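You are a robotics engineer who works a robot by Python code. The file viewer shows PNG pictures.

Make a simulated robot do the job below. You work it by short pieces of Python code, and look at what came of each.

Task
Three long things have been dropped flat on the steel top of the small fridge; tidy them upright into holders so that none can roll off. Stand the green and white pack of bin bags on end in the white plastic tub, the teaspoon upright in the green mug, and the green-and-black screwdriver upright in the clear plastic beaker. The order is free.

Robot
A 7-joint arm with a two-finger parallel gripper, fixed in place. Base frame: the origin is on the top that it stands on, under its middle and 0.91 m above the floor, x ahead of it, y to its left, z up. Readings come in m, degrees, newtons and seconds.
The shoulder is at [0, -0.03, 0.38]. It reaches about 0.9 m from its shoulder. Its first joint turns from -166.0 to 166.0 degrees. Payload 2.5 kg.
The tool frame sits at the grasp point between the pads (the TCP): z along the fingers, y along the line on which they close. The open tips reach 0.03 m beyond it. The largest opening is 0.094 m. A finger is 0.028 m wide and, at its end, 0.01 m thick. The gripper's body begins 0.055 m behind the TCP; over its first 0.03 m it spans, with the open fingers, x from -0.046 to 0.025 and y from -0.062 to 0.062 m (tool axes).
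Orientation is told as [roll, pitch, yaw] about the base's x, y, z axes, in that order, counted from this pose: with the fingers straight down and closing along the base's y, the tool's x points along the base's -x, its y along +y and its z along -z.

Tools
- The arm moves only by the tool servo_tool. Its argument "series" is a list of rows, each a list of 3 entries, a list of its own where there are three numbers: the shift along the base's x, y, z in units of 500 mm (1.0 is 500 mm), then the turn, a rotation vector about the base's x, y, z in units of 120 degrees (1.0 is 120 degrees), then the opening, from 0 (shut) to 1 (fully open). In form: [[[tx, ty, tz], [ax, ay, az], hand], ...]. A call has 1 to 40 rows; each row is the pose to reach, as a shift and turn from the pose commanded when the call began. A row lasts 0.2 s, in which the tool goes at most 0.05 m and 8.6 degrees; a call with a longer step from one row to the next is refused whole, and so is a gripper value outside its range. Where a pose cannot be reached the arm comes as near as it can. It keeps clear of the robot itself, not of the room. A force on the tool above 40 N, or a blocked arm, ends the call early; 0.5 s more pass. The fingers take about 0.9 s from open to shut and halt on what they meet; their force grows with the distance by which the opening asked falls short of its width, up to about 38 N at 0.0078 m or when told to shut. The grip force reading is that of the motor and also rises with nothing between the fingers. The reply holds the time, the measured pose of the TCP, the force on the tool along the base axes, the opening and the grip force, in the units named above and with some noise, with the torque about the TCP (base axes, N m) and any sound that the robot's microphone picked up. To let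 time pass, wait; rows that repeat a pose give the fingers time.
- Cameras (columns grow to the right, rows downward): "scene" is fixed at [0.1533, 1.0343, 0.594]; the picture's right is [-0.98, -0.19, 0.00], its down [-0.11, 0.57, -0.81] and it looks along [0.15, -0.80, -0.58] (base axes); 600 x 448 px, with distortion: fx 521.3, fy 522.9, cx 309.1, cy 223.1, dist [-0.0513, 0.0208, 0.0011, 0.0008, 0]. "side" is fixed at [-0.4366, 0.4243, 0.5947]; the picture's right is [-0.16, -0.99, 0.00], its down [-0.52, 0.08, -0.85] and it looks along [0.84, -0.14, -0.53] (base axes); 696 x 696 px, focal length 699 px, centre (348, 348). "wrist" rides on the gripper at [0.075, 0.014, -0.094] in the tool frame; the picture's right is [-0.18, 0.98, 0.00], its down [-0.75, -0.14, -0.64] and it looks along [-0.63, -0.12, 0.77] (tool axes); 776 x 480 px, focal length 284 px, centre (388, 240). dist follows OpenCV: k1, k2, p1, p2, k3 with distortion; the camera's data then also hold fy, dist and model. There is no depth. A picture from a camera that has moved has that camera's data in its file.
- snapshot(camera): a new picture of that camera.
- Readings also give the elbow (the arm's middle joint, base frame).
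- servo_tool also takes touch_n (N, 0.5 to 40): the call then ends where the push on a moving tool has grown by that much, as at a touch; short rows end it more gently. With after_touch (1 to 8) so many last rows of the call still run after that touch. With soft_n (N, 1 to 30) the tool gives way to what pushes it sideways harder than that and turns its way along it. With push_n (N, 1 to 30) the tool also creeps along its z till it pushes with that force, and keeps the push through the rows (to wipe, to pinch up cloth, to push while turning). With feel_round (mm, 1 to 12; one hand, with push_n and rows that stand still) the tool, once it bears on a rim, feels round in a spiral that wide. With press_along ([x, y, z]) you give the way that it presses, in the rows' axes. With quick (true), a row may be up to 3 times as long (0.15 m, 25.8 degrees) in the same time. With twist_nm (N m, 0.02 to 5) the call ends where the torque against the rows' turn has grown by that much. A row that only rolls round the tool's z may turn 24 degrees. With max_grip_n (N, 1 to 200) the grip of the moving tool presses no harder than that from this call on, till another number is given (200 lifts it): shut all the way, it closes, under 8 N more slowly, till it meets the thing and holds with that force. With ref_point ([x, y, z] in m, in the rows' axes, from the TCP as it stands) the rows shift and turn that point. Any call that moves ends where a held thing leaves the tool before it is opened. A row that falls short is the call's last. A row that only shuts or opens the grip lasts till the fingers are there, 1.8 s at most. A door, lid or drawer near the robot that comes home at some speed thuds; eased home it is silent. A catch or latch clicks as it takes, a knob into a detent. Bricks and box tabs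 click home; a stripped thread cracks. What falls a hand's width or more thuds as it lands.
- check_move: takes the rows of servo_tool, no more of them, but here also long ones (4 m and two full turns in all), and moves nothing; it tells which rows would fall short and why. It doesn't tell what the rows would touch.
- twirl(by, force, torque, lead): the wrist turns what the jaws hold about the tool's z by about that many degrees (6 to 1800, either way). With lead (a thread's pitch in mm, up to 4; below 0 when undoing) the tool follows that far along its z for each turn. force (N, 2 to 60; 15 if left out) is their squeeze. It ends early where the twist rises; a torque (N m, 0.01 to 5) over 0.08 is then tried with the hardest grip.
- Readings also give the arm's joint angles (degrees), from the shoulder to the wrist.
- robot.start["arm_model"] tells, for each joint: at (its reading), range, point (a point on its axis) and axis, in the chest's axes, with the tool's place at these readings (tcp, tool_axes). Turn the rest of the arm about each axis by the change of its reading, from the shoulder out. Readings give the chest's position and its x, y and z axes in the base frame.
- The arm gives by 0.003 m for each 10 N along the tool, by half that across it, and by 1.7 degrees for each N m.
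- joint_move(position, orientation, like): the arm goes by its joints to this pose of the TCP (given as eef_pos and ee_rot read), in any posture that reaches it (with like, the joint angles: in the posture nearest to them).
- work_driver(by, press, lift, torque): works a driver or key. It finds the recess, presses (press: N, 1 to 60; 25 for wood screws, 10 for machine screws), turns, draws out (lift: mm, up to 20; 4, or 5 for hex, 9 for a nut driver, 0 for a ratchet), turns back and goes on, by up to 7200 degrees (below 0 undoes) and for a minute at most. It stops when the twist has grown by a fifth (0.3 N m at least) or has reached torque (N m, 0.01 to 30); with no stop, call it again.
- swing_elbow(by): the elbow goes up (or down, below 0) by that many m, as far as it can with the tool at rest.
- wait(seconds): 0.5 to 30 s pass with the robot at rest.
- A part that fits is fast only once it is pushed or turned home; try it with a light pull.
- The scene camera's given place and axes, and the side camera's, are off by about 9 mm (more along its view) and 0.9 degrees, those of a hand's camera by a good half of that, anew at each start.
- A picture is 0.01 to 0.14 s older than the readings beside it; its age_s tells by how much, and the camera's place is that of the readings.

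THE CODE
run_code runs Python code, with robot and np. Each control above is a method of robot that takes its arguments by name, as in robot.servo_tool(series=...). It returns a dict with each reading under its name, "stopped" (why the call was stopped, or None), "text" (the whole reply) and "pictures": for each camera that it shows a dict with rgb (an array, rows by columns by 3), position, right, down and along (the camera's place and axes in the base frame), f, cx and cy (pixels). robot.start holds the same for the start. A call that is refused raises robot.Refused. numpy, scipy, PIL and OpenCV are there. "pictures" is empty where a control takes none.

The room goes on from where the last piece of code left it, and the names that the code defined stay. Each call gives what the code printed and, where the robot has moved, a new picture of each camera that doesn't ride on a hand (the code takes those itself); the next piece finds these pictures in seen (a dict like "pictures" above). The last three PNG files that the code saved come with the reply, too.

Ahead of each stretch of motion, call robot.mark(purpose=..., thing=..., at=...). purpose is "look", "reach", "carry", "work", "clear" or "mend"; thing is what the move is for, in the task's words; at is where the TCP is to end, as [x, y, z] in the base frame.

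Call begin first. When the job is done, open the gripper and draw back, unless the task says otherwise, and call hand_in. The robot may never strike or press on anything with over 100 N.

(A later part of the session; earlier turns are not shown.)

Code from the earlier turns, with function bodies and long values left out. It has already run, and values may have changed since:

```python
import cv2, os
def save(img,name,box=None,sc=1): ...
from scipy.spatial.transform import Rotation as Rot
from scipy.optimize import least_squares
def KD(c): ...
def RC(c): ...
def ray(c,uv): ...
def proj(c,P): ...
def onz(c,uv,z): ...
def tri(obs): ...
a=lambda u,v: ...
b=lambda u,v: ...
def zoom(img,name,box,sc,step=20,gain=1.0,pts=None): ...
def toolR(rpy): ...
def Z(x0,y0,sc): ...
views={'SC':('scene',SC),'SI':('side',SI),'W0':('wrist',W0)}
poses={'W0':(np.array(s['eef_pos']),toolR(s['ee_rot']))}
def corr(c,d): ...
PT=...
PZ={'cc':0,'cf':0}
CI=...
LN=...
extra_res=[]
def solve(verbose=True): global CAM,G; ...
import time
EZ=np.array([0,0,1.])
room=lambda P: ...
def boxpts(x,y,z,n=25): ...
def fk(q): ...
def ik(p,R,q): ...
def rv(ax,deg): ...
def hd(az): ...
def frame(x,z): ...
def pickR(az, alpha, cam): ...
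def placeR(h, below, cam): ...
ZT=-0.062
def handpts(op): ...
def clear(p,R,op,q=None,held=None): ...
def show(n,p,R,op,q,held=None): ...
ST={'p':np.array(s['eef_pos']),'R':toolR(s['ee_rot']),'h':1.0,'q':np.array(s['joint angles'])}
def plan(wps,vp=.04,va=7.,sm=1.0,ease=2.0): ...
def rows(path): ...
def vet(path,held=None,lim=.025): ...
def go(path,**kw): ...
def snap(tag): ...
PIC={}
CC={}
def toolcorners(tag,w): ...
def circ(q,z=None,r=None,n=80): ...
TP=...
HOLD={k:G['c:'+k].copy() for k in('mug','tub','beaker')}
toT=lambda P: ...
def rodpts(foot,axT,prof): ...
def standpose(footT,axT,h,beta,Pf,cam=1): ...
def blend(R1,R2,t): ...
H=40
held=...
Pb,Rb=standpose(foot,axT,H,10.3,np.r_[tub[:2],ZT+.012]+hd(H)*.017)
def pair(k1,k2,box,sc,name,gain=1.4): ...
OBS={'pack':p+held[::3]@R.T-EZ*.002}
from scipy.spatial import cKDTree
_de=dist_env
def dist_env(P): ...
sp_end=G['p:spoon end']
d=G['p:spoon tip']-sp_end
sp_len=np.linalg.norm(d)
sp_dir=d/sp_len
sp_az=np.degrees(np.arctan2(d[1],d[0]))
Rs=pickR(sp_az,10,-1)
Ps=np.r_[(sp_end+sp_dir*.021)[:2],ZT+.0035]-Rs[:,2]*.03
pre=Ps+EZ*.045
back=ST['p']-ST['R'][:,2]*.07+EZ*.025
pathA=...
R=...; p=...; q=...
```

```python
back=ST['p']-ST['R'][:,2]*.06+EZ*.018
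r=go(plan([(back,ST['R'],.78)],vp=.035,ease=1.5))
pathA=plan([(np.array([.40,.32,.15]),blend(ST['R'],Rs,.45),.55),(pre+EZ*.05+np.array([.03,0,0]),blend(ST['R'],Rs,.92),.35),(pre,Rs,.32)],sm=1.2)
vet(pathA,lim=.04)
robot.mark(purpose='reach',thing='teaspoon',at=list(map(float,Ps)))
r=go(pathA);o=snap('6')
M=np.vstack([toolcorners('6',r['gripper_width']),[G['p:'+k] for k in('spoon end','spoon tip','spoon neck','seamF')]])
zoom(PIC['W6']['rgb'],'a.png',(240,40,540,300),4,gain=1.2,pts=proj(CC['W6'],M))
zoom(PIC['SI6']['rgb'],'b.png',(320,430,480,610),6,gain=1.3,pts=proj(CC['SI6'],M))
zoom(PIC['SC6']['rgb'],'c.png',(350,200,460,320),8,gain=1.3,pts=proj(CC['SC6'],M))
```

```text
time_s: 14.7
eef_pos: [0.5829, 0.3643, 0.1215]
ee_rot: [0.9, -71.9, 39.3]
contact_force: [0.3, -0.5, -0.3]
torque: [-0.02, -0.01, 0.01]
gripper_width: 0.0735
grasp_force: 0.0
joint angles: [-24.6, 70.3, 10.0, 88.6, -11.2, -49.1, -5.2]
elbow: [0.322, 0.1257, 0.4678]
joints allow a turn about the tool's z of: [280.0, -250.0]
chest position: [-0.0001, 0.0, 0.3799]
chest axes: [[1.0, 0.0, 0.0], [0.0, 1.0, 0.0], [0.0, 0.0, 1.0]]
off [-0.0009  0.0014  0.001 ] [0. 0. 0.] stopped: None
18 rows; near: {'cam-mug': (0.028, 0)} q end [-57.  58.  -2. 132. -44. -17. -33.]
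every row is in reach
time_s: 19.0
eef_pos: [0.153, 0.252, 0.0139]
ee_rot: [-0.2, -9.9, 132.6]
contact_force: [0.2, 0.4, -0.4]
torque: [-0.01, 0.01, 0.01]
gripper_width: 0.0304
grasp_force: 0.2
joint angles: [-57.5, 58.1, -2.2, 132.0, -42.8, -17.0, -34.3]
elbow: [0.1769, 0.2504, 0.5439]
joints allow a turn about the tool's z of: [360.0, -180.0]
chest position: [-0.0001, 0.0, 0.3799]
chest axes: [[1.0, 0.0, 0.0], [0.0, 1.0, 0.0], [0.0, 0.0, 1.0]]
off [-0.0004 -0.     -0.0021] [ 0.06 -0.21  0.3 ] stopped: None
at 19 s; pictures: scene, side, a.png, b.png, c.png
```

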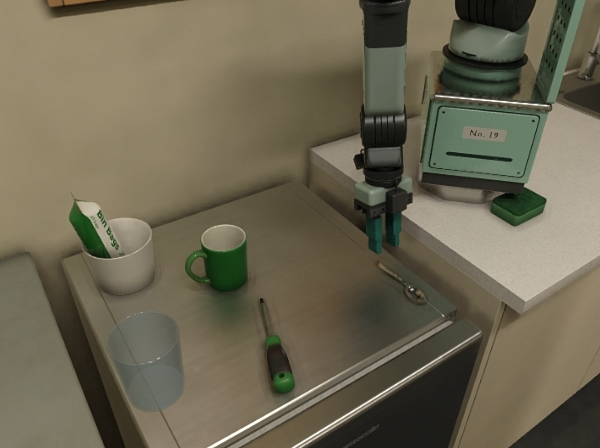

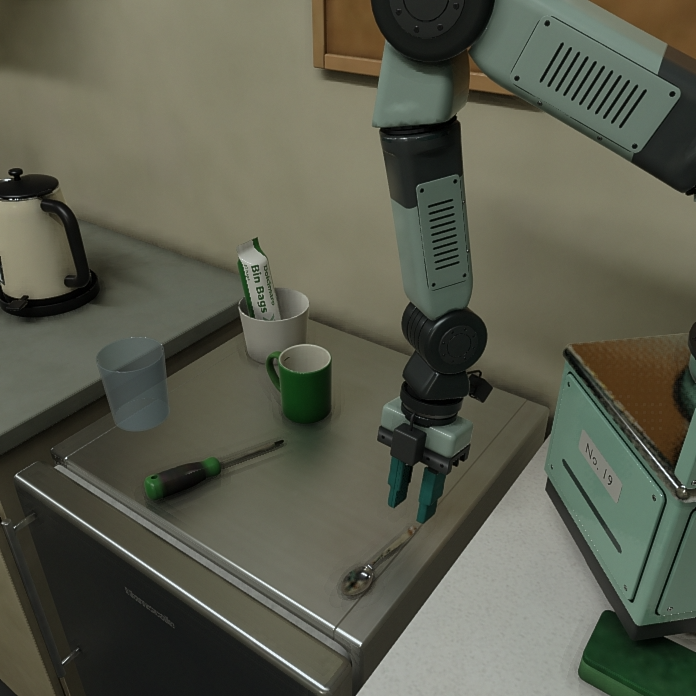

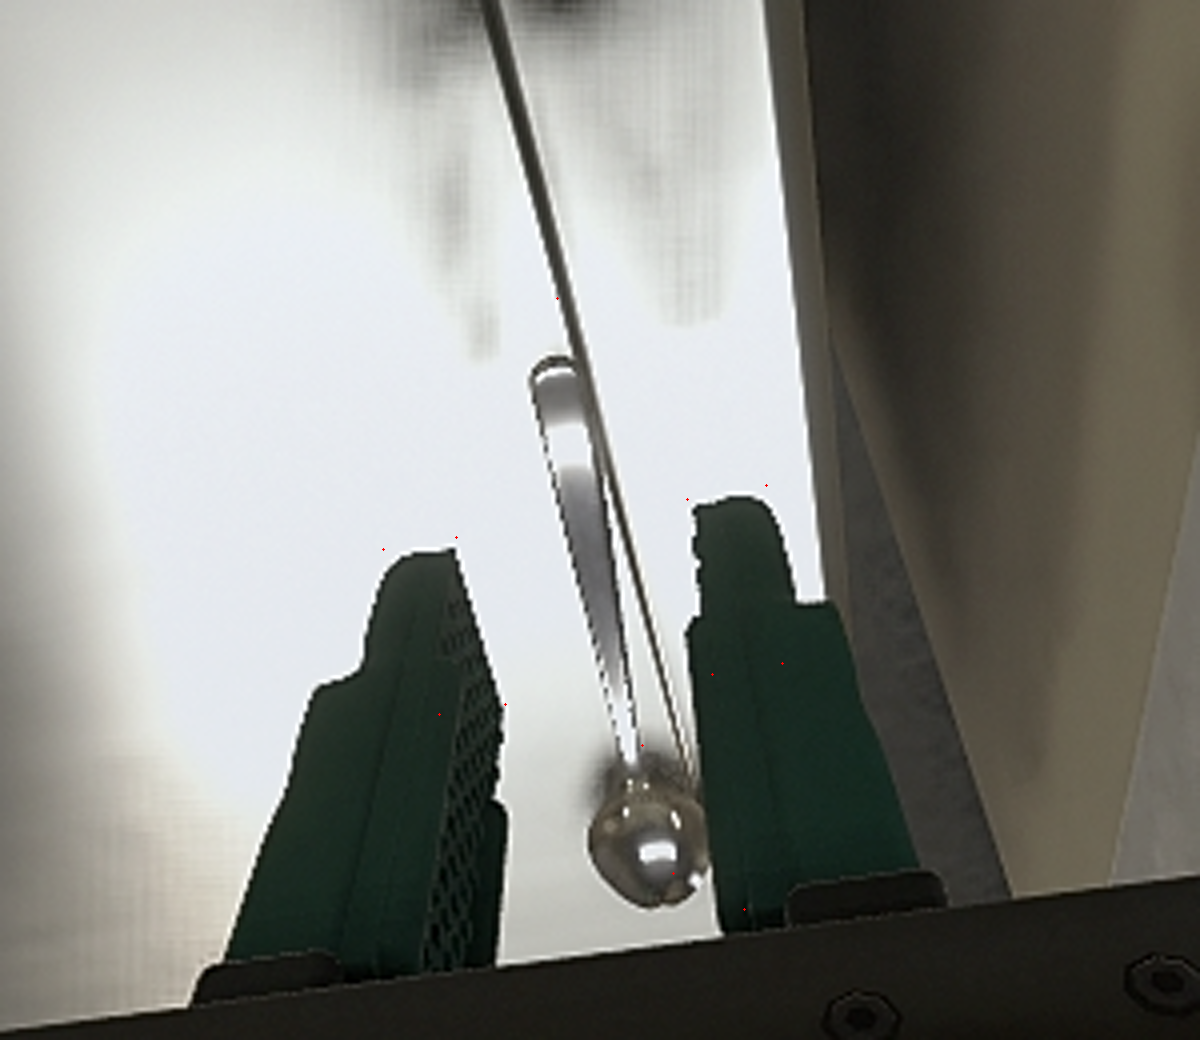

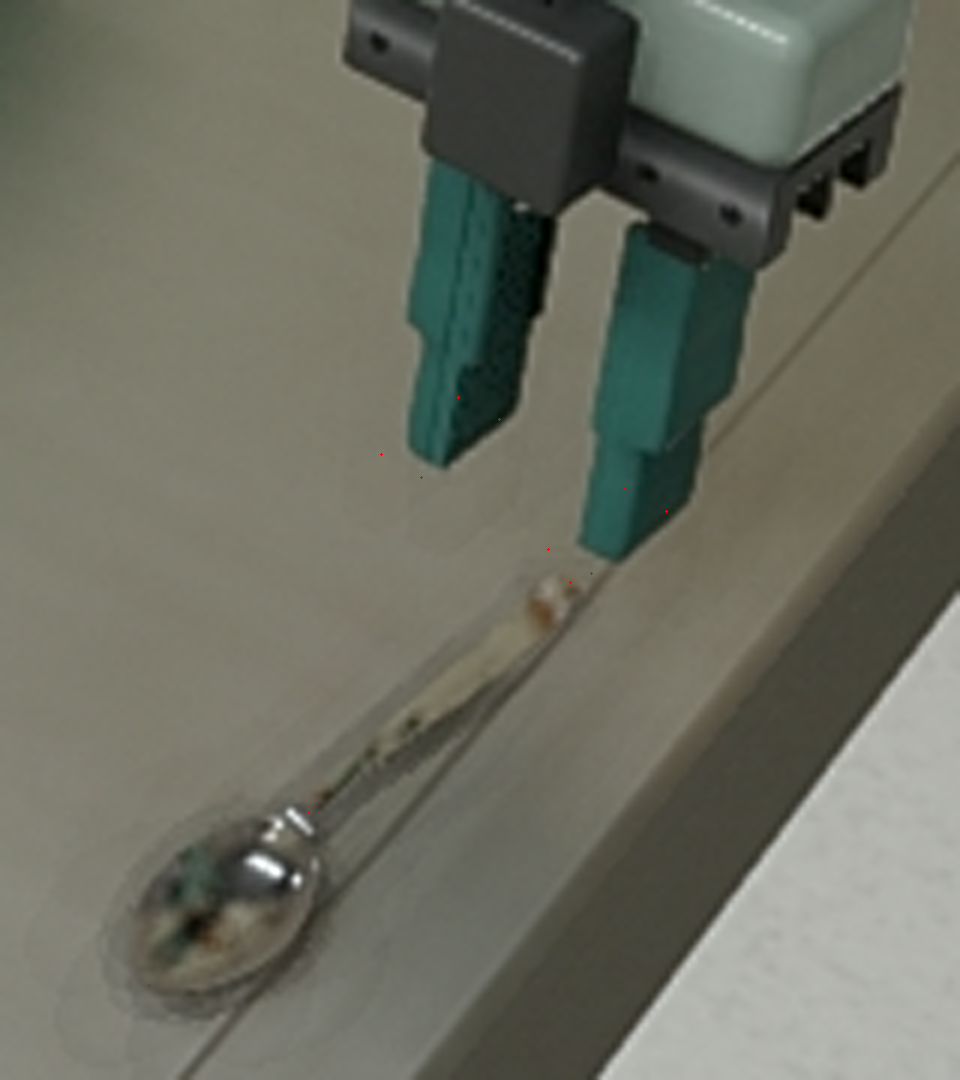

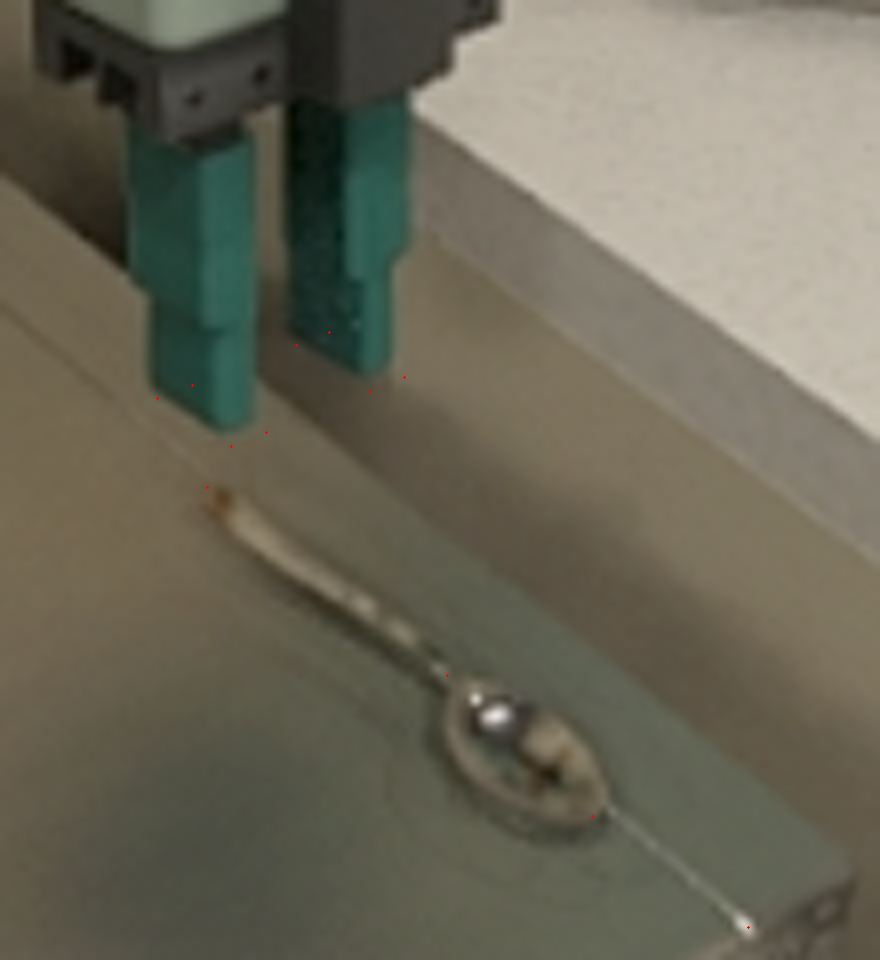

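```python
def proj(c,P):
    X=(np.atleast_2d(P)-c['position'])@RC(c).T;x=X[:,0]/X[:,2];y=X[:,1]/X[:,2]
    if 'dist' in c:
        k1,k2,p1,p2,k3=c['dist'];r2=x*x+y*y;f=1+k1*r2+k2*r2*r2
        x,y=x*f+2*p1*x*y+p2*(r2+2*x*x),y*f+p1*(r2+2*y*y)+2*p2*x*y
    return np.c_[c['f']*x+c['cx'],c.get('fy',c['f'])*y+c['cy']]
def nrm(c,uvs):
    K,D=KD(c);n=cv2.undistortPoints(np.array(uvs,float).reshape(-1,1,2),K,D).reshape(-1,2);return np.c_[n,np.ones(len(n))]
wpose={'W0':'W0','W1':'1','W6':'6'}
def solve(verbose=True):
    global CAM,G
    names=[];x0=[]
    def add(n,v):
        v=np.atleast_1d(np.array(G.get(n,v),float));names.append((n,len(x0),len(v)));x0.extend(v)
    for k in('scene','side','wrist'): add(k,np.zeros(6))
    for k,o in PT.items(): add('p:'+k,tri([(views[v][1],uv) for v,uv,_ in o])[0] if len(o)>1 else np.zeros(3))
    for k in('c:mug','c:tub','c:beaker','phi','hw','zt'): add(k,0)
    add('tipz',.03)
    for k in LN: add('l:'+k,0)
    PS=sorted({t[1] for t in TP}|set(wpose.values()))
    for k in PS: add('o:'+k,np.zeros(3))
    un=lambda x:{n:x[i:i+l] for n,i,l in names}
    NC={(k,i):np.array([nrm(views[v][1],np.array(uvs)+d) for d in((0,0),(.5,0),(0,.5))]) for k,o in CI.items() for i,(v,uvs) in enumerate(o)}
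    NL={(k,i):nrm(views[v][1],uvs) for k,(ax,o) in LN.items() for i,(v,uvs) in enumerate(o)}
    def cams(g):
        C={v:corr(c,g[k]) for v,(k,c) in views.items()}
        for v,k in wpose.items(): C[v]['position']=C[v]['position']+g['o:'+k]
        return C
    def res(x,lab=None):
        g=un(x);r=[]
        def put(n,v):
            v=np.atleast_1d(v);r.append(v)
            if lab is not None: lab.append((n,np.round(v,1)))
        C=cams(g)
        for k,sp,sr in(('scene',.006,.55),('side',.006,.55),('wrist',.003,.35)): put(k,g[k]/np.array([sp,sp,sp*1.6]+[np.radians(sr)]*3))
        for k in PS: put('o'+k,g['o:'+k]/SIGO)
        put('tipz',(g['tipz']-.03)/.002)
        for k,o in PT.items():
            for v,uv,sg in o: put(k+v,(proj(C[v],g['p:'+k])[0]-uv)/sg)
        for k,z in PZ.items(): put('z'+k,(g['p:'+k][2]-z)/.0005)
        for v,ps,t,uv,sg in TP:
            p,R=poses[ps];put('tool'+v+ps,(proj(C[v],p+g['o:'+ps]+R@np.array([t[0]*g['hw'][0],t[1],g['tipz'][0]]))[0]-uv)/sg)
        for k,o in CI.items():
            if k[-1]=='b' and k!='tub': q=g['c:'+k[:-1]];z=g['zt'][0]+.002;rr=q[4];sg=2
            else: q=g['c:'+k];z=q[2];rr=q[3];sg=.8
            for i,(v,uvs) in enumerate(o):
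                D=NC[k,i]@RC(C[v]);o_=C[v]['position'];P=o_+D*((z-o_[2])/D[...,2:3]);f=np.linalg.norm(P[...,:2]-q[:2],axis=-1)-rr
                put(k+v,f[0]/(2*np.hypot(f[1]-f[0],f[2]-f[0]))/sg)
        ph=g['phi'][0];UU=np.array([[np.cos(ph),np.sin(ph),0],[-np.sin(ph),np.cos(ph),0]])
        for k,(ax,o) in LN.items():
            P=UU[1-ax]*g['l:'+k][0]+[0,0,0 if k[0]=='c' else g['zt'][0]]
            for i,(v,uvs) in enumerate(o):
                n=RC(C[v])@np.cross(P-C[v]['position'],UU[ax]);put(k+v,NL[k,i]@n/np.hypot(n[0],n[1])*C[v]['f']/1.0)
        for f in extra_res: f(g,C,put)
        return np.concatenate(r)
    sol=least_squares(res,np.array(x0),x_scale=.01,max_nfev=15)
    sol=least_squares(res,sol.x,loss='soft_l1',f_scale=2,x_scale=.01,max_nfev=25)
    G=un(sol.x);CAM=cams(G);sd=un(np.sqrt(np.diag(np.linalg.pinv(sol.jac.T@sol.jac))));lab=[];res(sol.x,lab)
    print('cost',sol.cost,len(sol.fun),len(x0))
    if verbose:
        for n,v in lab:
            if np.abs(v).max()>1.8: print('res',n,v)
        for k in G:
            if not any(t in k for t in('scr','slot','p:p','l:')): print(k,G[k],'+-',sd[k].max().round(4))
views['W6']=('wrist',PIC['W6']);wa=Z(240,40,4);sb=Z(320,430,6);sa=Z(350,200,8)
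PT['spoon end']=[('W6',wa(553,354),1),('SI',sb(566,581),1.5),('SC',sa(216,488),1)]
PT['spoon tip']=[('W6',wa(663,907),1),('SI',sb(150,982),2),('SC',sa(598,822),1.5)]
PT['spoon neck']=[('W6',wa(633,778),2),('SI',sb(303,815),1.5),('SC',sa(452,686),1)]
LN['seam'][1].append(('W6',[wa(489,0),wa(565,300),wa(680,750)]))
w6=.0304/2
TP+=[('W6','6',(1,-w6,.03),wa(456,548),1.5),('W6','6',(-1,-w6,.03),wa(503,710),1.5),('W6','6',(1,w6,.03),wa(694,507),1.5),
 ('W1','1',(1,-.036,.03),Z(280,0,3)(110,551),1.5),('W1','1',(-1,-.036,.03),Z(280,0,3)(157,664),1.5),('W1','1',(1,.036,.03),Z(280,0,3)(520,478),1.5),
 ('SI','6',(-1,-w6,.03),sb(445,468),1),('SI','6',(1,-w6,.03),sb(516,412),1),('SI','6',(-1,w6,.03),sb(578,545),1),('SI','6',(-1,w6+.01,.03),sb(619,565),1.5),
 ('SC','6',(1,w6,.03),sa(289,335),1),('SC','6',(-1,w6,.03),sa(362,376),1),('SC','6',(-1,-w6,.03),sa(255,421),1),('SC','6',(1,-w6-.01,.03),sa(150,389),1.5),
 ('SC','3',(-1,.0347,.03),Z(65,115,8)(163,412),1.5),('SC','3',(1,.0347,.03),Z(65,115,8)(226,533),1.5),
 ('SI','3',(-1,.0347,.03),Z(235,170,8)(56,356),1.5),('SI','3',(1,.0347,.03),Z(235,170,8)(82,491),1.5)]
for SIGO in(.0005,.002):
    t=time.time();solve();print(time.time()-t)
```

```text
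cost 39.10926171935536 351 120
res wrist [ 0.2  1.2 -2.5  1.   0.4 -0.6]
scene [ 0.0006  0.0044  0.0105  0.0032 -0.0112  0.0114] +- 0.003
side [-0.0056  0.002   0.0007  0.0051 -0.0042 -0.0001] +- 0.0024
wrist [ 0.0006  0.0037 -0.0119  0.006   0.0024 -0.0035] +- 0.0025
p:sd tip [ 0.3509  0.3925 -0.0566] +- 0.0015
p:sd bit [ 0.3439  0.4062 -0.0532] +- 0.002
p:sd hole [ 0.2729  0.5657 -0.0293] +- 0.0017
p:spoon end [ 0.161   0.2462 -0.0582] +- 0.0016
p:spoon tip [ 0.0698  0.3499 -0.05  ] +- 0.0015
p:spoon neck [ 0.1026  0.3139 -0.0496] +- 0.0016
p:seamB [ 0.3966  0.0058 -0.0606] +- 0.002
p:seamF [ 0.0356  0.3652 -0.062 ] +- 0.0021
p:cc [ 0.352  -0.0673  0.    ] +- 0.001
p:cf [-0.0852  0.3685  0.    ] +- 0.0023
c:mug [0.4255 0.3506 0.0341 0.0398 0.0363] +- 0.001
c:tub [0.6079 0.3814 0.0291 0.0599 0.0504] +- 0.0015
c:beaker [0.4542 0.6005 0.0492 0.0473 0.041 ] +- 0.0013
phi [0.787] +- 0.0022
hw [0.0134] +- 0.0003
zt [-0.0617] +- 0.0012
tipz [0.0296] +- 0.0008
o:1 [-0.0002  0.0004  0.0003] +- 0.0005
o:3 [ 0.      0.     -0.0001] +- 0.0005
o:6 [ 0.0002 -0.0001  0.0001] +- 0.0005
o:W0 [ 0.     -0.0005 -0.0003] +- 0.0005
7.397012948989868
cost 35.92063001048231 351 120
res wrist [-0.   1.1 -2.4  0.8 -0.3 -0.5]
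scene [ 0.0013  0.004   0.0118  0.0036 -0.0104  0.0127] +- 0.0036
side [-0.0027  0.0018  0.0014  0.0053 -0.0012 -0.0001] +- 0.0035
wrist [-0.0001  0.0034 -0.0113  0.0052 -0.002  -0.003 ] +- 0.0028
p:sd tip [ 0.3502  0.3927 -0.056 ] +- 0.0017
p:sd bit [ 0.343   0.4063 -0.0525] +- 0.0021
p:sd hole [ 0.2724  0.5655 -0.0289] +- 0.0018
p:spoon end [ 0.1614  0.2457 -0.0584] +- 0.0018
p:spoon tip [ 0.0699  0.3491 -0.0502] +- 0.0019
p:spoon neck [ 0.1028  0.3133 -0.0497] +- 0.0019
p:seamB [ 0.3967  0.0065 -0.0606] +- 0.0021
p:seamF [ 0.0357  0.3645 -0.0619] +- 0.0022
p:cc [ 0.3525 -0.0666  0.    ] +- 0.0017
p:cf [-0.0849  0.3675  0.    ] +- 0.0028
c:mug [0.4248 0.351  0.0345 0.0398 0.0362] +- 0.0013
c:tub [0.6069 0.3822 0.0295 0.0599 0.0503] +- 0.0016
c:beaker [0.4533 0.6005 0.0496 0.0472 0.0409] +- 0.0018
phi [0.7892] +- 0.0031
hw [0.0134] +- 0.0003
zt [-0.0612] +- 0.0014
tipz [0.0302] +- 0.0011
o:1 [-0.0007  0.0013  0.001 ] +- 0.0013
o:3 [-0.0005  0.     -0.0004] +- 0.0017
o:6 [ 0.0007 -0.0006  0.0005] +- 0.0014
o:W0 [ 0.0006 -0.0009 -0.0005] +- 0.0014
5.58942174911499
at 19 s; pictures: none, as the robot has not moved
```

```python
SIGO=.001;solve(False)
for k in('mug','beaker'): HOLD[k]=G['c:'+k].copy()
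ZT=-.061
sp_end=G['p:spoon end'];sp_tip=G['p:spoon tip'];d=sp_tip-sp_end;d[2]=0;sp_len=np.linalg.norm(d);sp_dir=d/sp_len;sp_az=np.degrees(np.arctan2(d[1],d[0]));print(sp_len,sp_az,sp_end)
Rs=pickR(sp_az,3,-1)
Ps=np.r_[(sp_end+sp_dir*.019)[:2],ZT+.0008]-Rs[:,2]*.03
path=plan([(Ps+EZ*.007,Rs,.32)],vp=.015,va=3,sm=0,ease=1.5);vet(path)
r=go(path)
r=go([(ST['p']-EZ*d,Rs,.32) for d in np.arange(.002,.0141,.002)],touch_n=2)
o=snap('7');p,R=poses['7'];print('tips z',toolcorners('7',.03)[:,2])
M=np.vstack([toolcorners('7',r['gripper_width']),[G['p:'+k] for k in('spoon end','spoon tip','spoon neck','seamF')]])
zoom(PIC['W7']['rgb'],'a.png',(240,40,540,300),4,gain=1.2,pts=proj(CC['W7'],M))
zoom(PIC['SI7']['rgb'],'b.png',(320,450,480,610),6,gain=1.3,pts=proj(CC['SI7'],M))
```

```text
cost 37.29803293621785 351 120
0.13814014391854654 131.43416142828428 [ 0.1612  0.246  -0.0584]
5 rows; near: {'finger-top': (0.007, 4)} q end [-65.  64.  -4. 127. -30. -14. -39.]
every row is in reach
time_s: 20.5
eef_pos: [0.1498, 0.2582, -0.0244]
ee_rot: [-0.3, -2.8, 131.8]
contact_force: [-0.6, -0.3, 0.1]
torque: [0.02, -0.02, 0.0]
gripper_width: 0.0304
grasp_force: 0.0
joint angles: [-67.5, 64.5, -6.6, 126.7, -34.6, -14.9, -33.2]
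elbow: [0.1394, 0.2879, 0.5058]
joints allow a turn about the tool's z of: [350.0, -190.0]
chest position: [-0.0001, 0.0, 0.3799]
chest axes: [[1.0, 0.0, 0.0], [0.0, 1.0, 0.0], [0.0, 0.0, 1.0]]
off [ 0.0002 -0.0009 -0.0012] [ 0.05 -0.36  0.35] stopped: None
time_s: 21.9
eef_pos: [0.1496, 0.2597, -0.0289]
ee_rot: [-0.2, -2.8, 131.8]
contact_force: [0.1, -0.5, 0.3]
torque: [0.03, 0.0, 0.0]
gripper_width: 0.0304
grasp_force: 0.0
joint angles: [-67.6, 65.3, -6.7, 126.1, -34.4, -15.2, -33.2]
elbow: [0.1355, 0.2899, 0.5007]
joints allow a turn about the tool's z of: [350.0, -190.0]
chest position: [-0.0001, 0.0, 0.3799]
chest axes: [[1.0, 0.0, 0.0], [0.0, 1.0, 0.0], [0.0, 0.0, 1.0]]
stopped in row 4: the force on the tool changed by as much as was asked; the commanded pose now lies on the row's line, as far along as the tool got
off [-0.      0.0006  0.0083] [-0.02 -0.28  0.36] stopped: stopped in row 4: the force on the tool changed by as much as was asked; the commanded pose now lies on the row's line, as far along as the tool got
tips z [-0.0596 -0.0596 -0.0595 -0.0594 -0.0582 -0.0583 -0.0581 -0.0581]
at 22 s; pictures: scene, side, a.png, b.png
```

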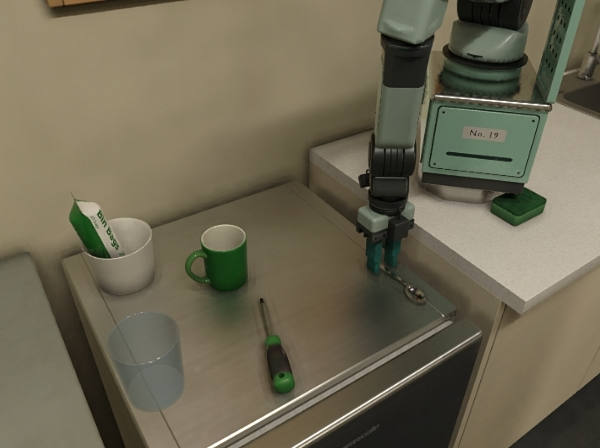

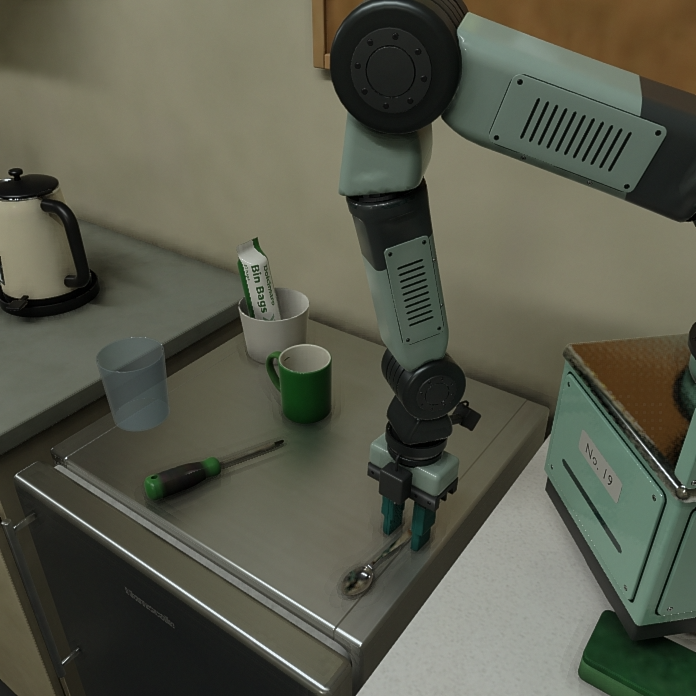

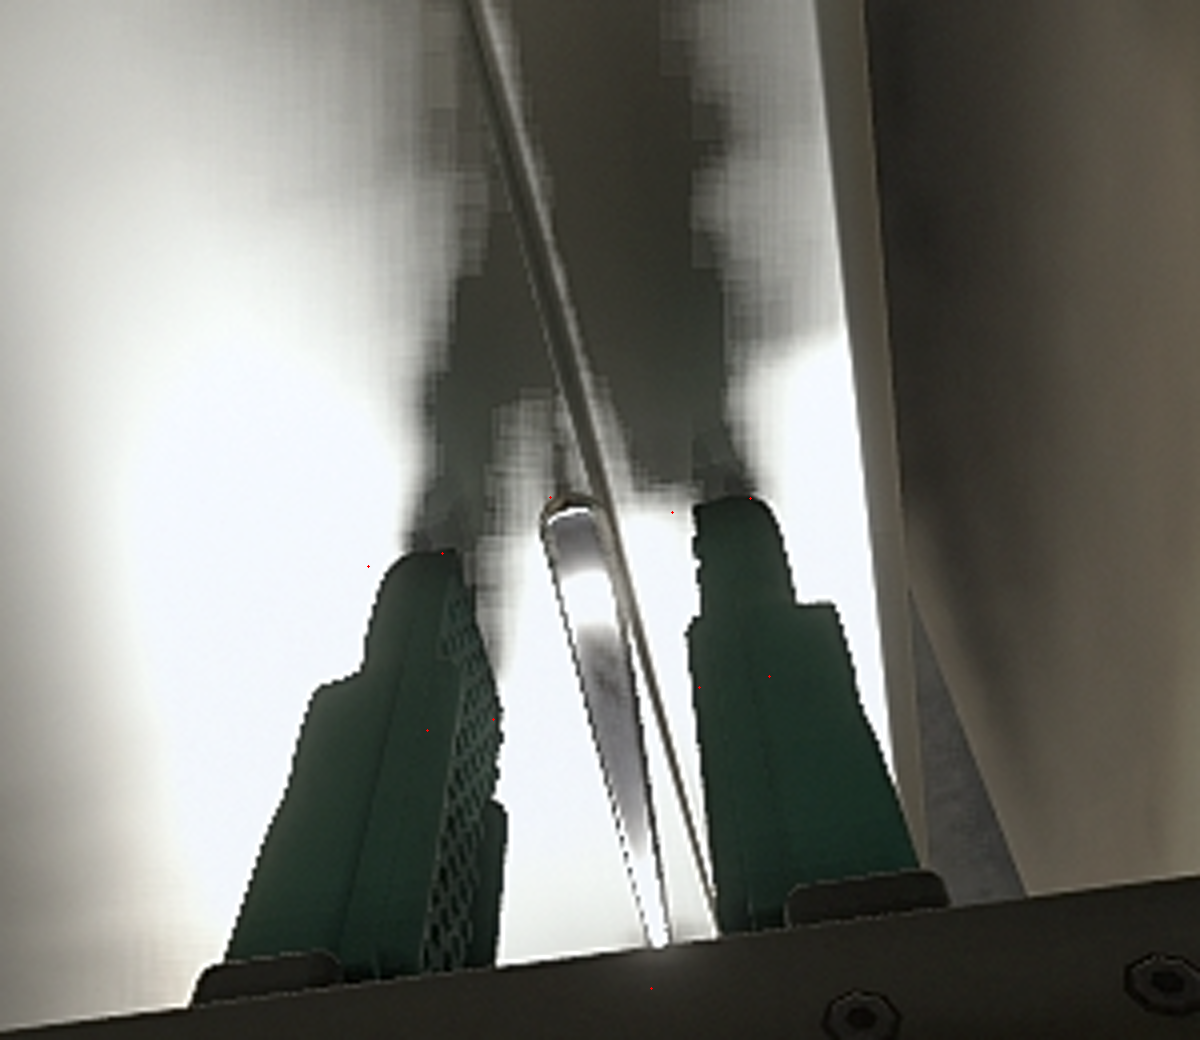

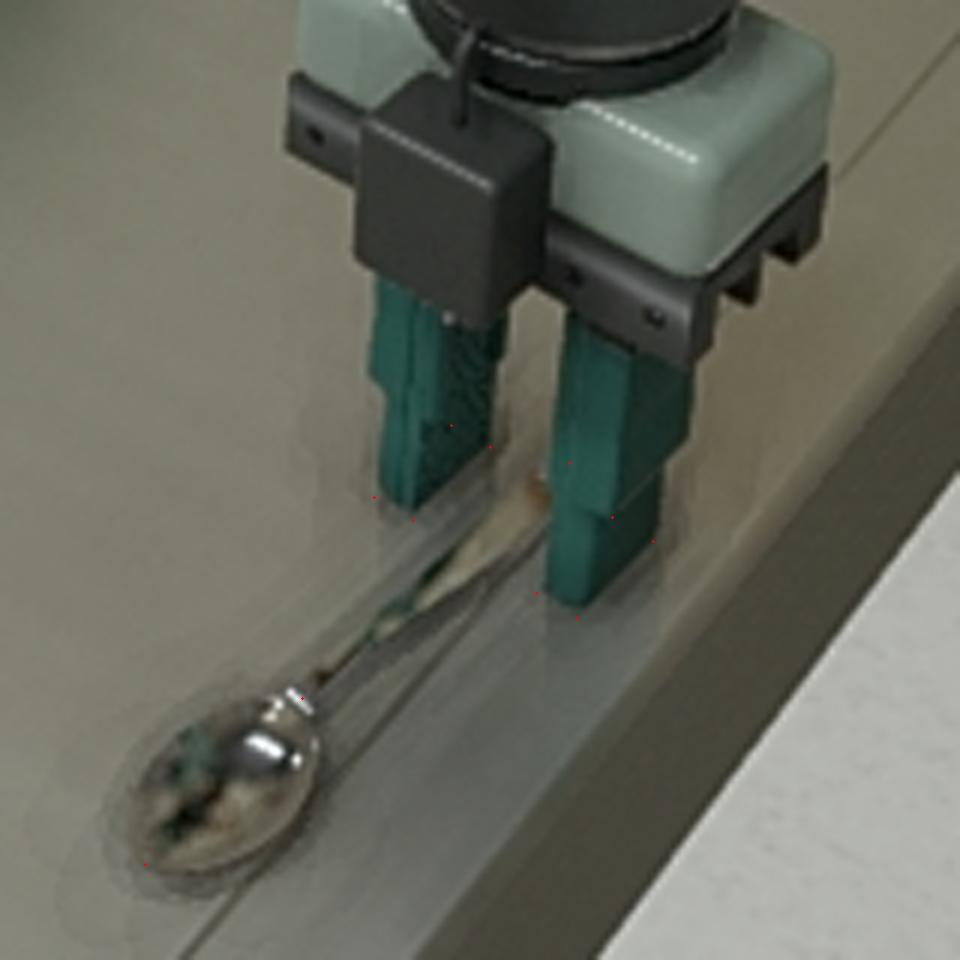

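```python
ZT=-.060
r=go([(ST['p'],ST['R'],0.0)],max_grip_n=25);o=snap('8')
zoom(PIC['W8']['rgb'],'a.png',(240,40,540,300),4,gain=1.2)
zoom(PIC['SI8']['rgb'],'b.png',(320,450,480,610),6,gain=1.3,pts=proj(CC['SI8'],M[-4:]))
```

```text
time_s: 23.2
eef_pos: [0.1497, 0.2597, -0.0289]
ee_rot: [-0.2, -2.8, 131.8]
contact_force: [-0.7, -0.5, -0.1]
mean force: [-0.01, 0.13, -0.02]
torque: [0.03, -0.01, 0.01]
gripper_width: 0.0083
grasp_force: 21.2
joint angles: [-67.6, 65.3, -6.7, 126.1, -34.4, -15.2, -33.3]
elbow: [0.1355, 0.2899, 0.5007]
joints allow a turn about the tool's z of: [350.0, -190.0]
chest position: [-0.0001, 0.0, 0.3799]
chest axes: [[1.0, 0.0, 0.0], [0.0, 1.0, 0.0], [0.0, 0.0, 1.0]]
off [0.0001 0.     0.    ] [0. 0. 0.] stopped: None
at 23 s; pictures: scene, side, a.png, b.png
```

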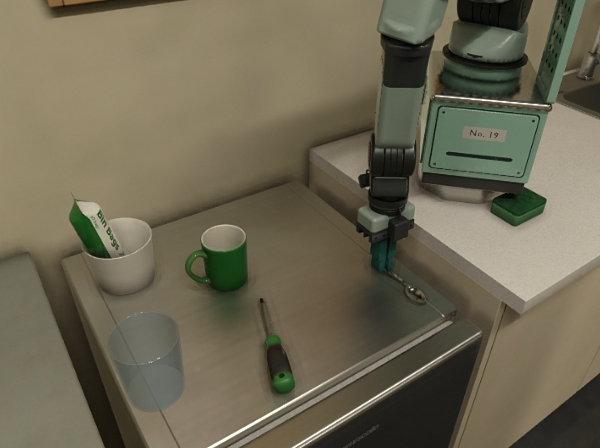

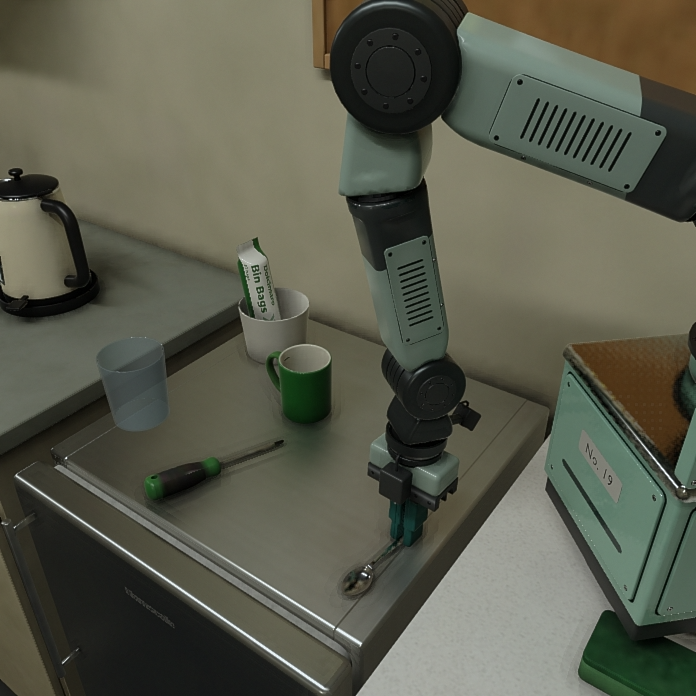

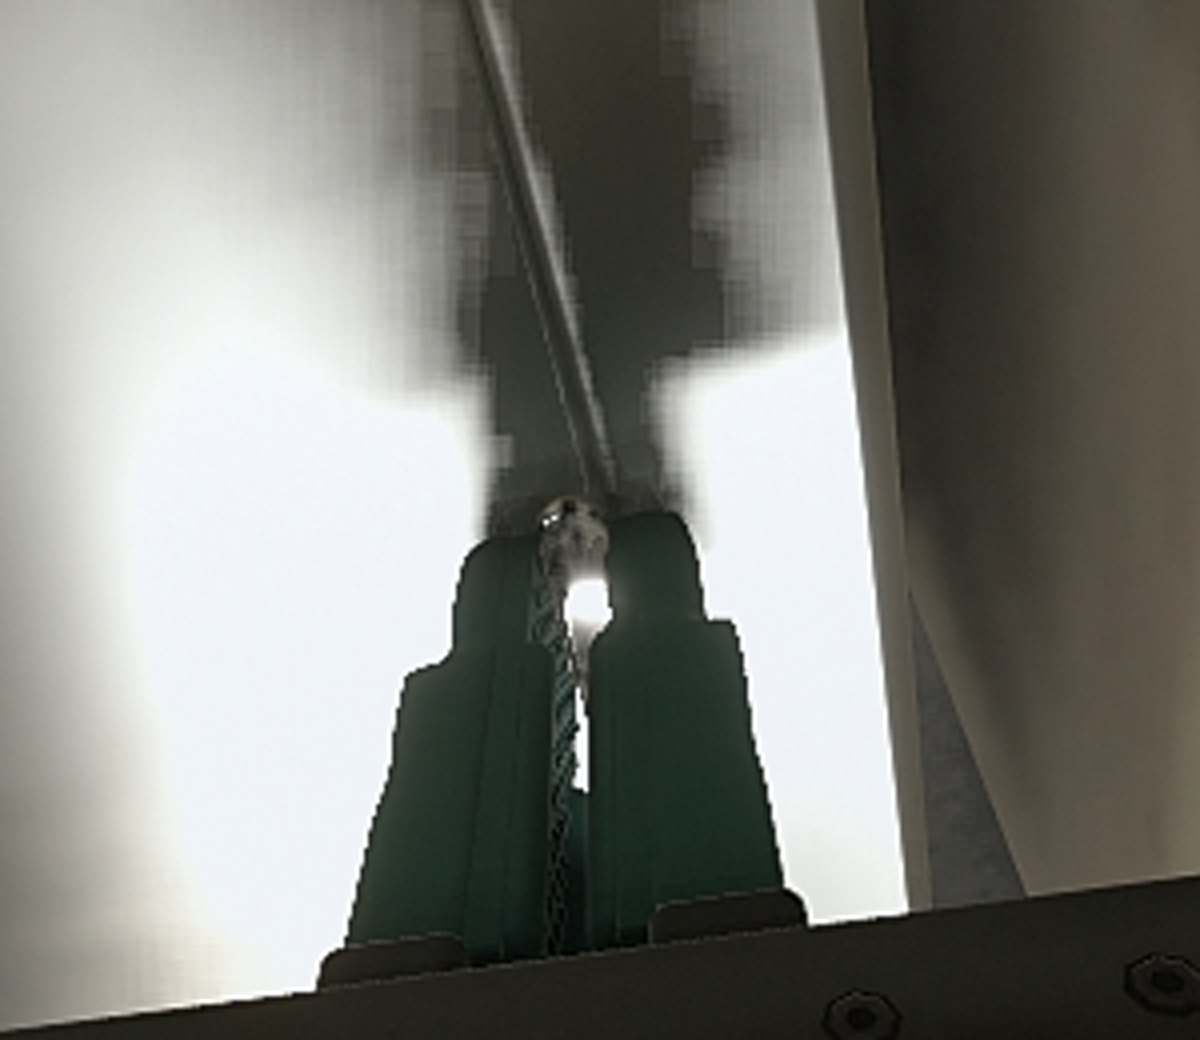

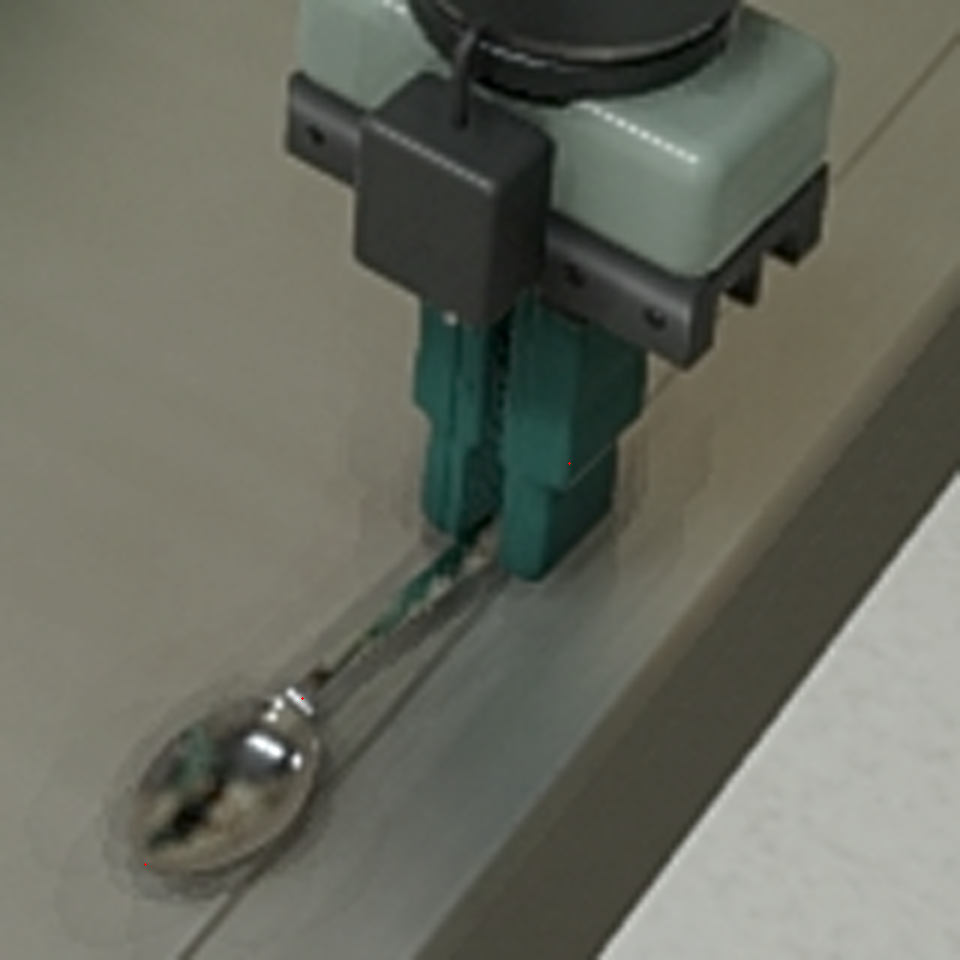

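```python
pm,Rm_=poses['8']
foot=toT(sp_tip);top=toT(sp_end);neck=toT(G['p:spoon neck']);print(foot,neck,top)
foot[1]=top[1]=0;axT=(top-foot)/np.linalg.norm(top-foot)
def spoonpts(foot,top):
    ax=(top-foot)/np.linalg.norm(top-foot);y=np.array([0,1.,0]);n=np.array([0,0,1.]);n=n-ax*(n@ax);n/=np.linalg.norm(n);P=[]
    for l in np.linspace(0,.048,13):
        w=.0155*np.sqrt(max(0,1-((l-.024)/.024)**2));dp=.008*w/.0155
        for t in np.linspace(-1,1,7): P.append(foot+ax*l+y*w*t+n*(dp*(1-t*t)-.003*l/.048+.0005))
    for l in np.linspace(.048,.138,31):
        for t in(-1,1): P.append(foot+ax*l+y*.004*t+n*(-.003*(.138-l)/.09+.001))
    return np.array(P)
held=spoonpts(foot,top);mug=HOLD['mug']
def ikpath(path):
    q=ST['q'];out=[]
    for p,R,h in path:
        for _ in range(25):
            pp,RR,P,A=fk(q);e=np.r_[p-pp,Rot.from_matrix(R@RR.T).as_rotvec()];J=np.vstack([np.cross(A,pp-P).T,A.T])
            q=q+.5*np.degrees(J.T@np.linalg.solve(J@J.T+1e-4*np.eye(6),e))
        out.append(q)
    return np.array(out)
for H in(-48,-35,-20):
    Pa,Ra=standpose(foot,axT,H,4,np.r_[mug[:2],mug[2]+.02]+hd(H)*.002)
    w1=(ST['p']+EZ*.05,blend(ST['R'],Ra,.04),0)
    w2=(np.array([.27,.31,.15]),blend(ST['R'],Ra,.6),0)
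    path=plan([w1,w2,(Pa,Ra,0)],sm=1.3,va=6.5);print(H,Pa);vet(path,held)
    Q=ikpath(path);print(Q[::2].round(0),np.abs(np.diff(Q,axis=0)).max(0).round(0))
```

```text
[-0.1191 -0.0002  0.0271] [-0.0705 -0.0008  0.0243] [0.0193 0.0007 0.0286]
-48 [0.413  0.3642 0.1749]
17 rows; near: {'finger-top': (0.008, 0), 'held-top': (0.008, 0), 'held-mug': (0.015, 14)} q end [-64.  81.  -1.  57. -71. 101. -40.]
every row is in reach
[[-68.  64.  -7. 126. -34. -13. -33.]
 [-71.  56.  -7. 127. -34.  -0. -31.]
 [-75.  52.  -9. 122. -33.  17. -31.]
 [-79.  52. -12. 115. -33.  33. -31.]
 [-82.  54. -15. 106. -34.  48. -32.]
 [-83.  60. -19.  96. -36.  61. -35.]
 [-82.  68. -23.  83. -39.  72. -38.]
 [-79.  79. -27.  67. -43.  83. -44.]
 [-77.  84. -30.  57. -45.  88. -48.]] [2. 5. 2. 8. 2. 9. 3.]
-35 [0.4103 0.3612 0.1749]
17 rows; near: {'finger-top': (0.008, 0), 'held-top': (0.008, 0), 'held-mug': (0.014, 14)} q end [-65.  74.  -1.  74. -79.  91. -31.]
every row is in reach
[[-68.  64.  -7. 127. -34. -14. -33.]
 [-73.  56.  -9. 128. -33.  -2. -32.]
 [-79.  52. -13. 124. -33.  13. -31.]
 [-84.  52. -17. 118. -34.  27. -31.]
 [-88.  54. -21. 111. -36.  40. -32.]
 [-90.  59. -25. 103. -39.  50. -34.]
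 [-89.  67. -29.  93. -43.  59. -36.]
 [-87.  76. -34.  81. -47.  67. -39.]
 [-85.  81. -36.  74. -49.  70. -41.]] [3. 5. 2. 6. 2. 7. 2.]
-20 [0.4082 0.357  0.1749]
17 rows; near: {'finger-top': (0.009, 0), 'held-top': (0.008, 0), 'held-mug': (0.014, 14)} q end [-66.  69.  -1.  90. -93.  84. -21.]
every row is in reach
[[ -68.   64.   -7.  127.  -34.  -14.  -33.]
 [ -75.   56.  -11.  128.  -33.   -4.  -33.]
 [ -83.   53.  -17.  126.  -33.    8.  -32.]
 [ -91.   53.  -24.  121.  -35.   19.  -32.]
 [ -97.   56.  -30.  116.  -38.   29.  -32.]
 [-100.   61.  -36.  110.  -42.   36.  -32.]
 [-100.   69.  -40.  103.  -47.   41.  -32.]
 [ -98.   78.  -45.   95.  -51.   46.  -32.]
 [ -97.   83.  -48.   90.  -53.   48.  -33.]] [4. 5. 4. 4. 2. 6. 0.]
at 23 s; pictures: scene, side
```

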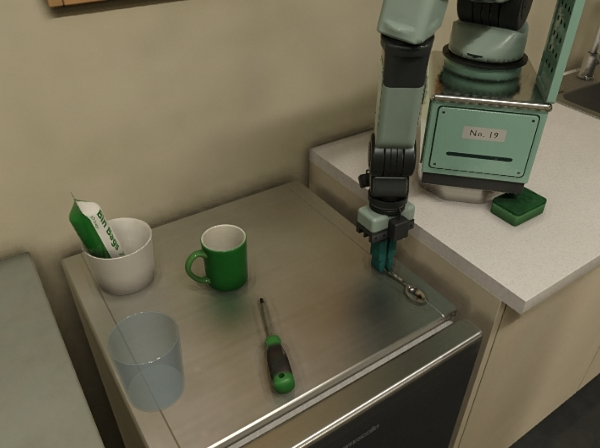

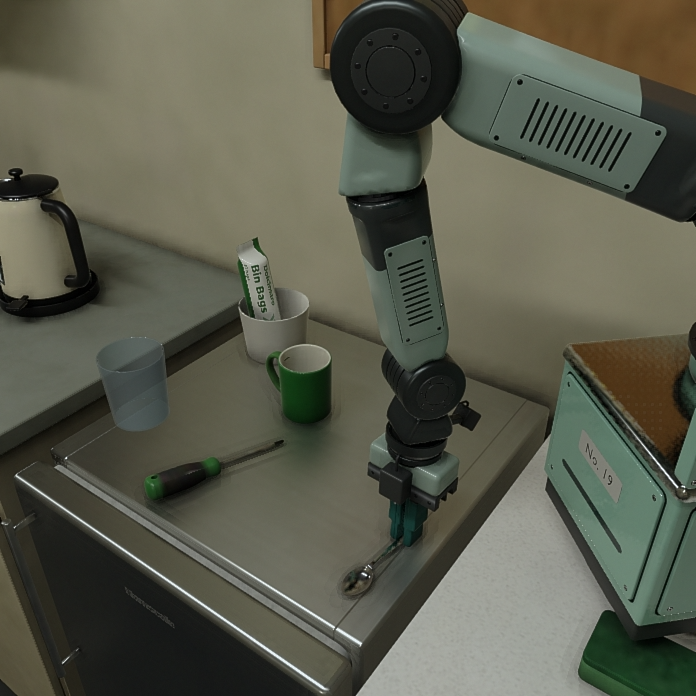

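```python
H=-40
Pa,Ra=standpose(foot,axT,H,10,np.r_[mug[:2],mug[2]+.025]+hd(H)*.002)
w1=(ST['p']+EZ*.05,blend(ST['R'],Ra,.04),0)
w2=(np.array([.27,.31,.165]),blend(ST['R'],Ra,.65),0)
path=plan([w1,w2,(Pa,Ra,0)],sm=1.3,va=6,vp=.036);vet(path,held)
robot.mark(purpose='carry',thing='teaspoon',at=list(map(float,standpose(foot,axT,H,15,np.r_[mug[:2],ZT+.006]+hd(H)*.008)[0])))
r=go(path);o=snap('9')
p,R=poses['9'];M=np.vstack([p+held@R.T,circ(G['c:mug']),toolcorners('9',.0083)])
save(o['W']['rgb'],'a.png',sc=1.3)
zoom(PIC['SI9']['rgb'],'b.png',(230,210,380,430),5,gain=1.3,pts=proj(CC['SI9'],M[::3]))
zoom(PIC['SC9']['rgb'],'c.png',(160,110,290,300),5,gain=1.3,pts=proj(CC['SC9'],M[::3]))
```

```text
17 rows; near: {'finger-top': (0.008, 0), 'held-top': (0.008, 0), 'held-mug': (0.02, 14)} q end [-63.  72.  -1.  72. -74.  89. -35.]
every row is in reach
time_s: 25.7
eef_pos: [0.2427, 0.2972, 0.1317]
ee_rot: [-2.4, 39.3, 134.3]
contact_force: [-0.4, 0.0, -0.3]
torque: [0.0, -0.01, 0.0]
gripper_width: 0.0001
grasp_force: 29.6
joint angles: [-84.5, 51.6, -17.5, 112.3, -35.8, 40.2, -31.6]
elbow: [0.0419, 0.2785, 0.5797]
joints allow a turn about the tool's z of: [140.0, -160.0]
chest position: [-0.0001, 0.0, 0.3799]
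chest axes: [[1.0, 0.0, 0.0], [0.0, 1.0, 0.0], [0.0, 0.0, 1.0]]
stopped in row 11: the held thing left the tool; the commanded pose is now the measured one
off [-0.1783 -0.0571 -0.0496] [29.01 29.46 -3.33] stopped: stopped in row 11: the held thing left the tool; the commanded pose is now the measured one
at 26 s; pictures: scene, side, a.png, b.png, c.png
```

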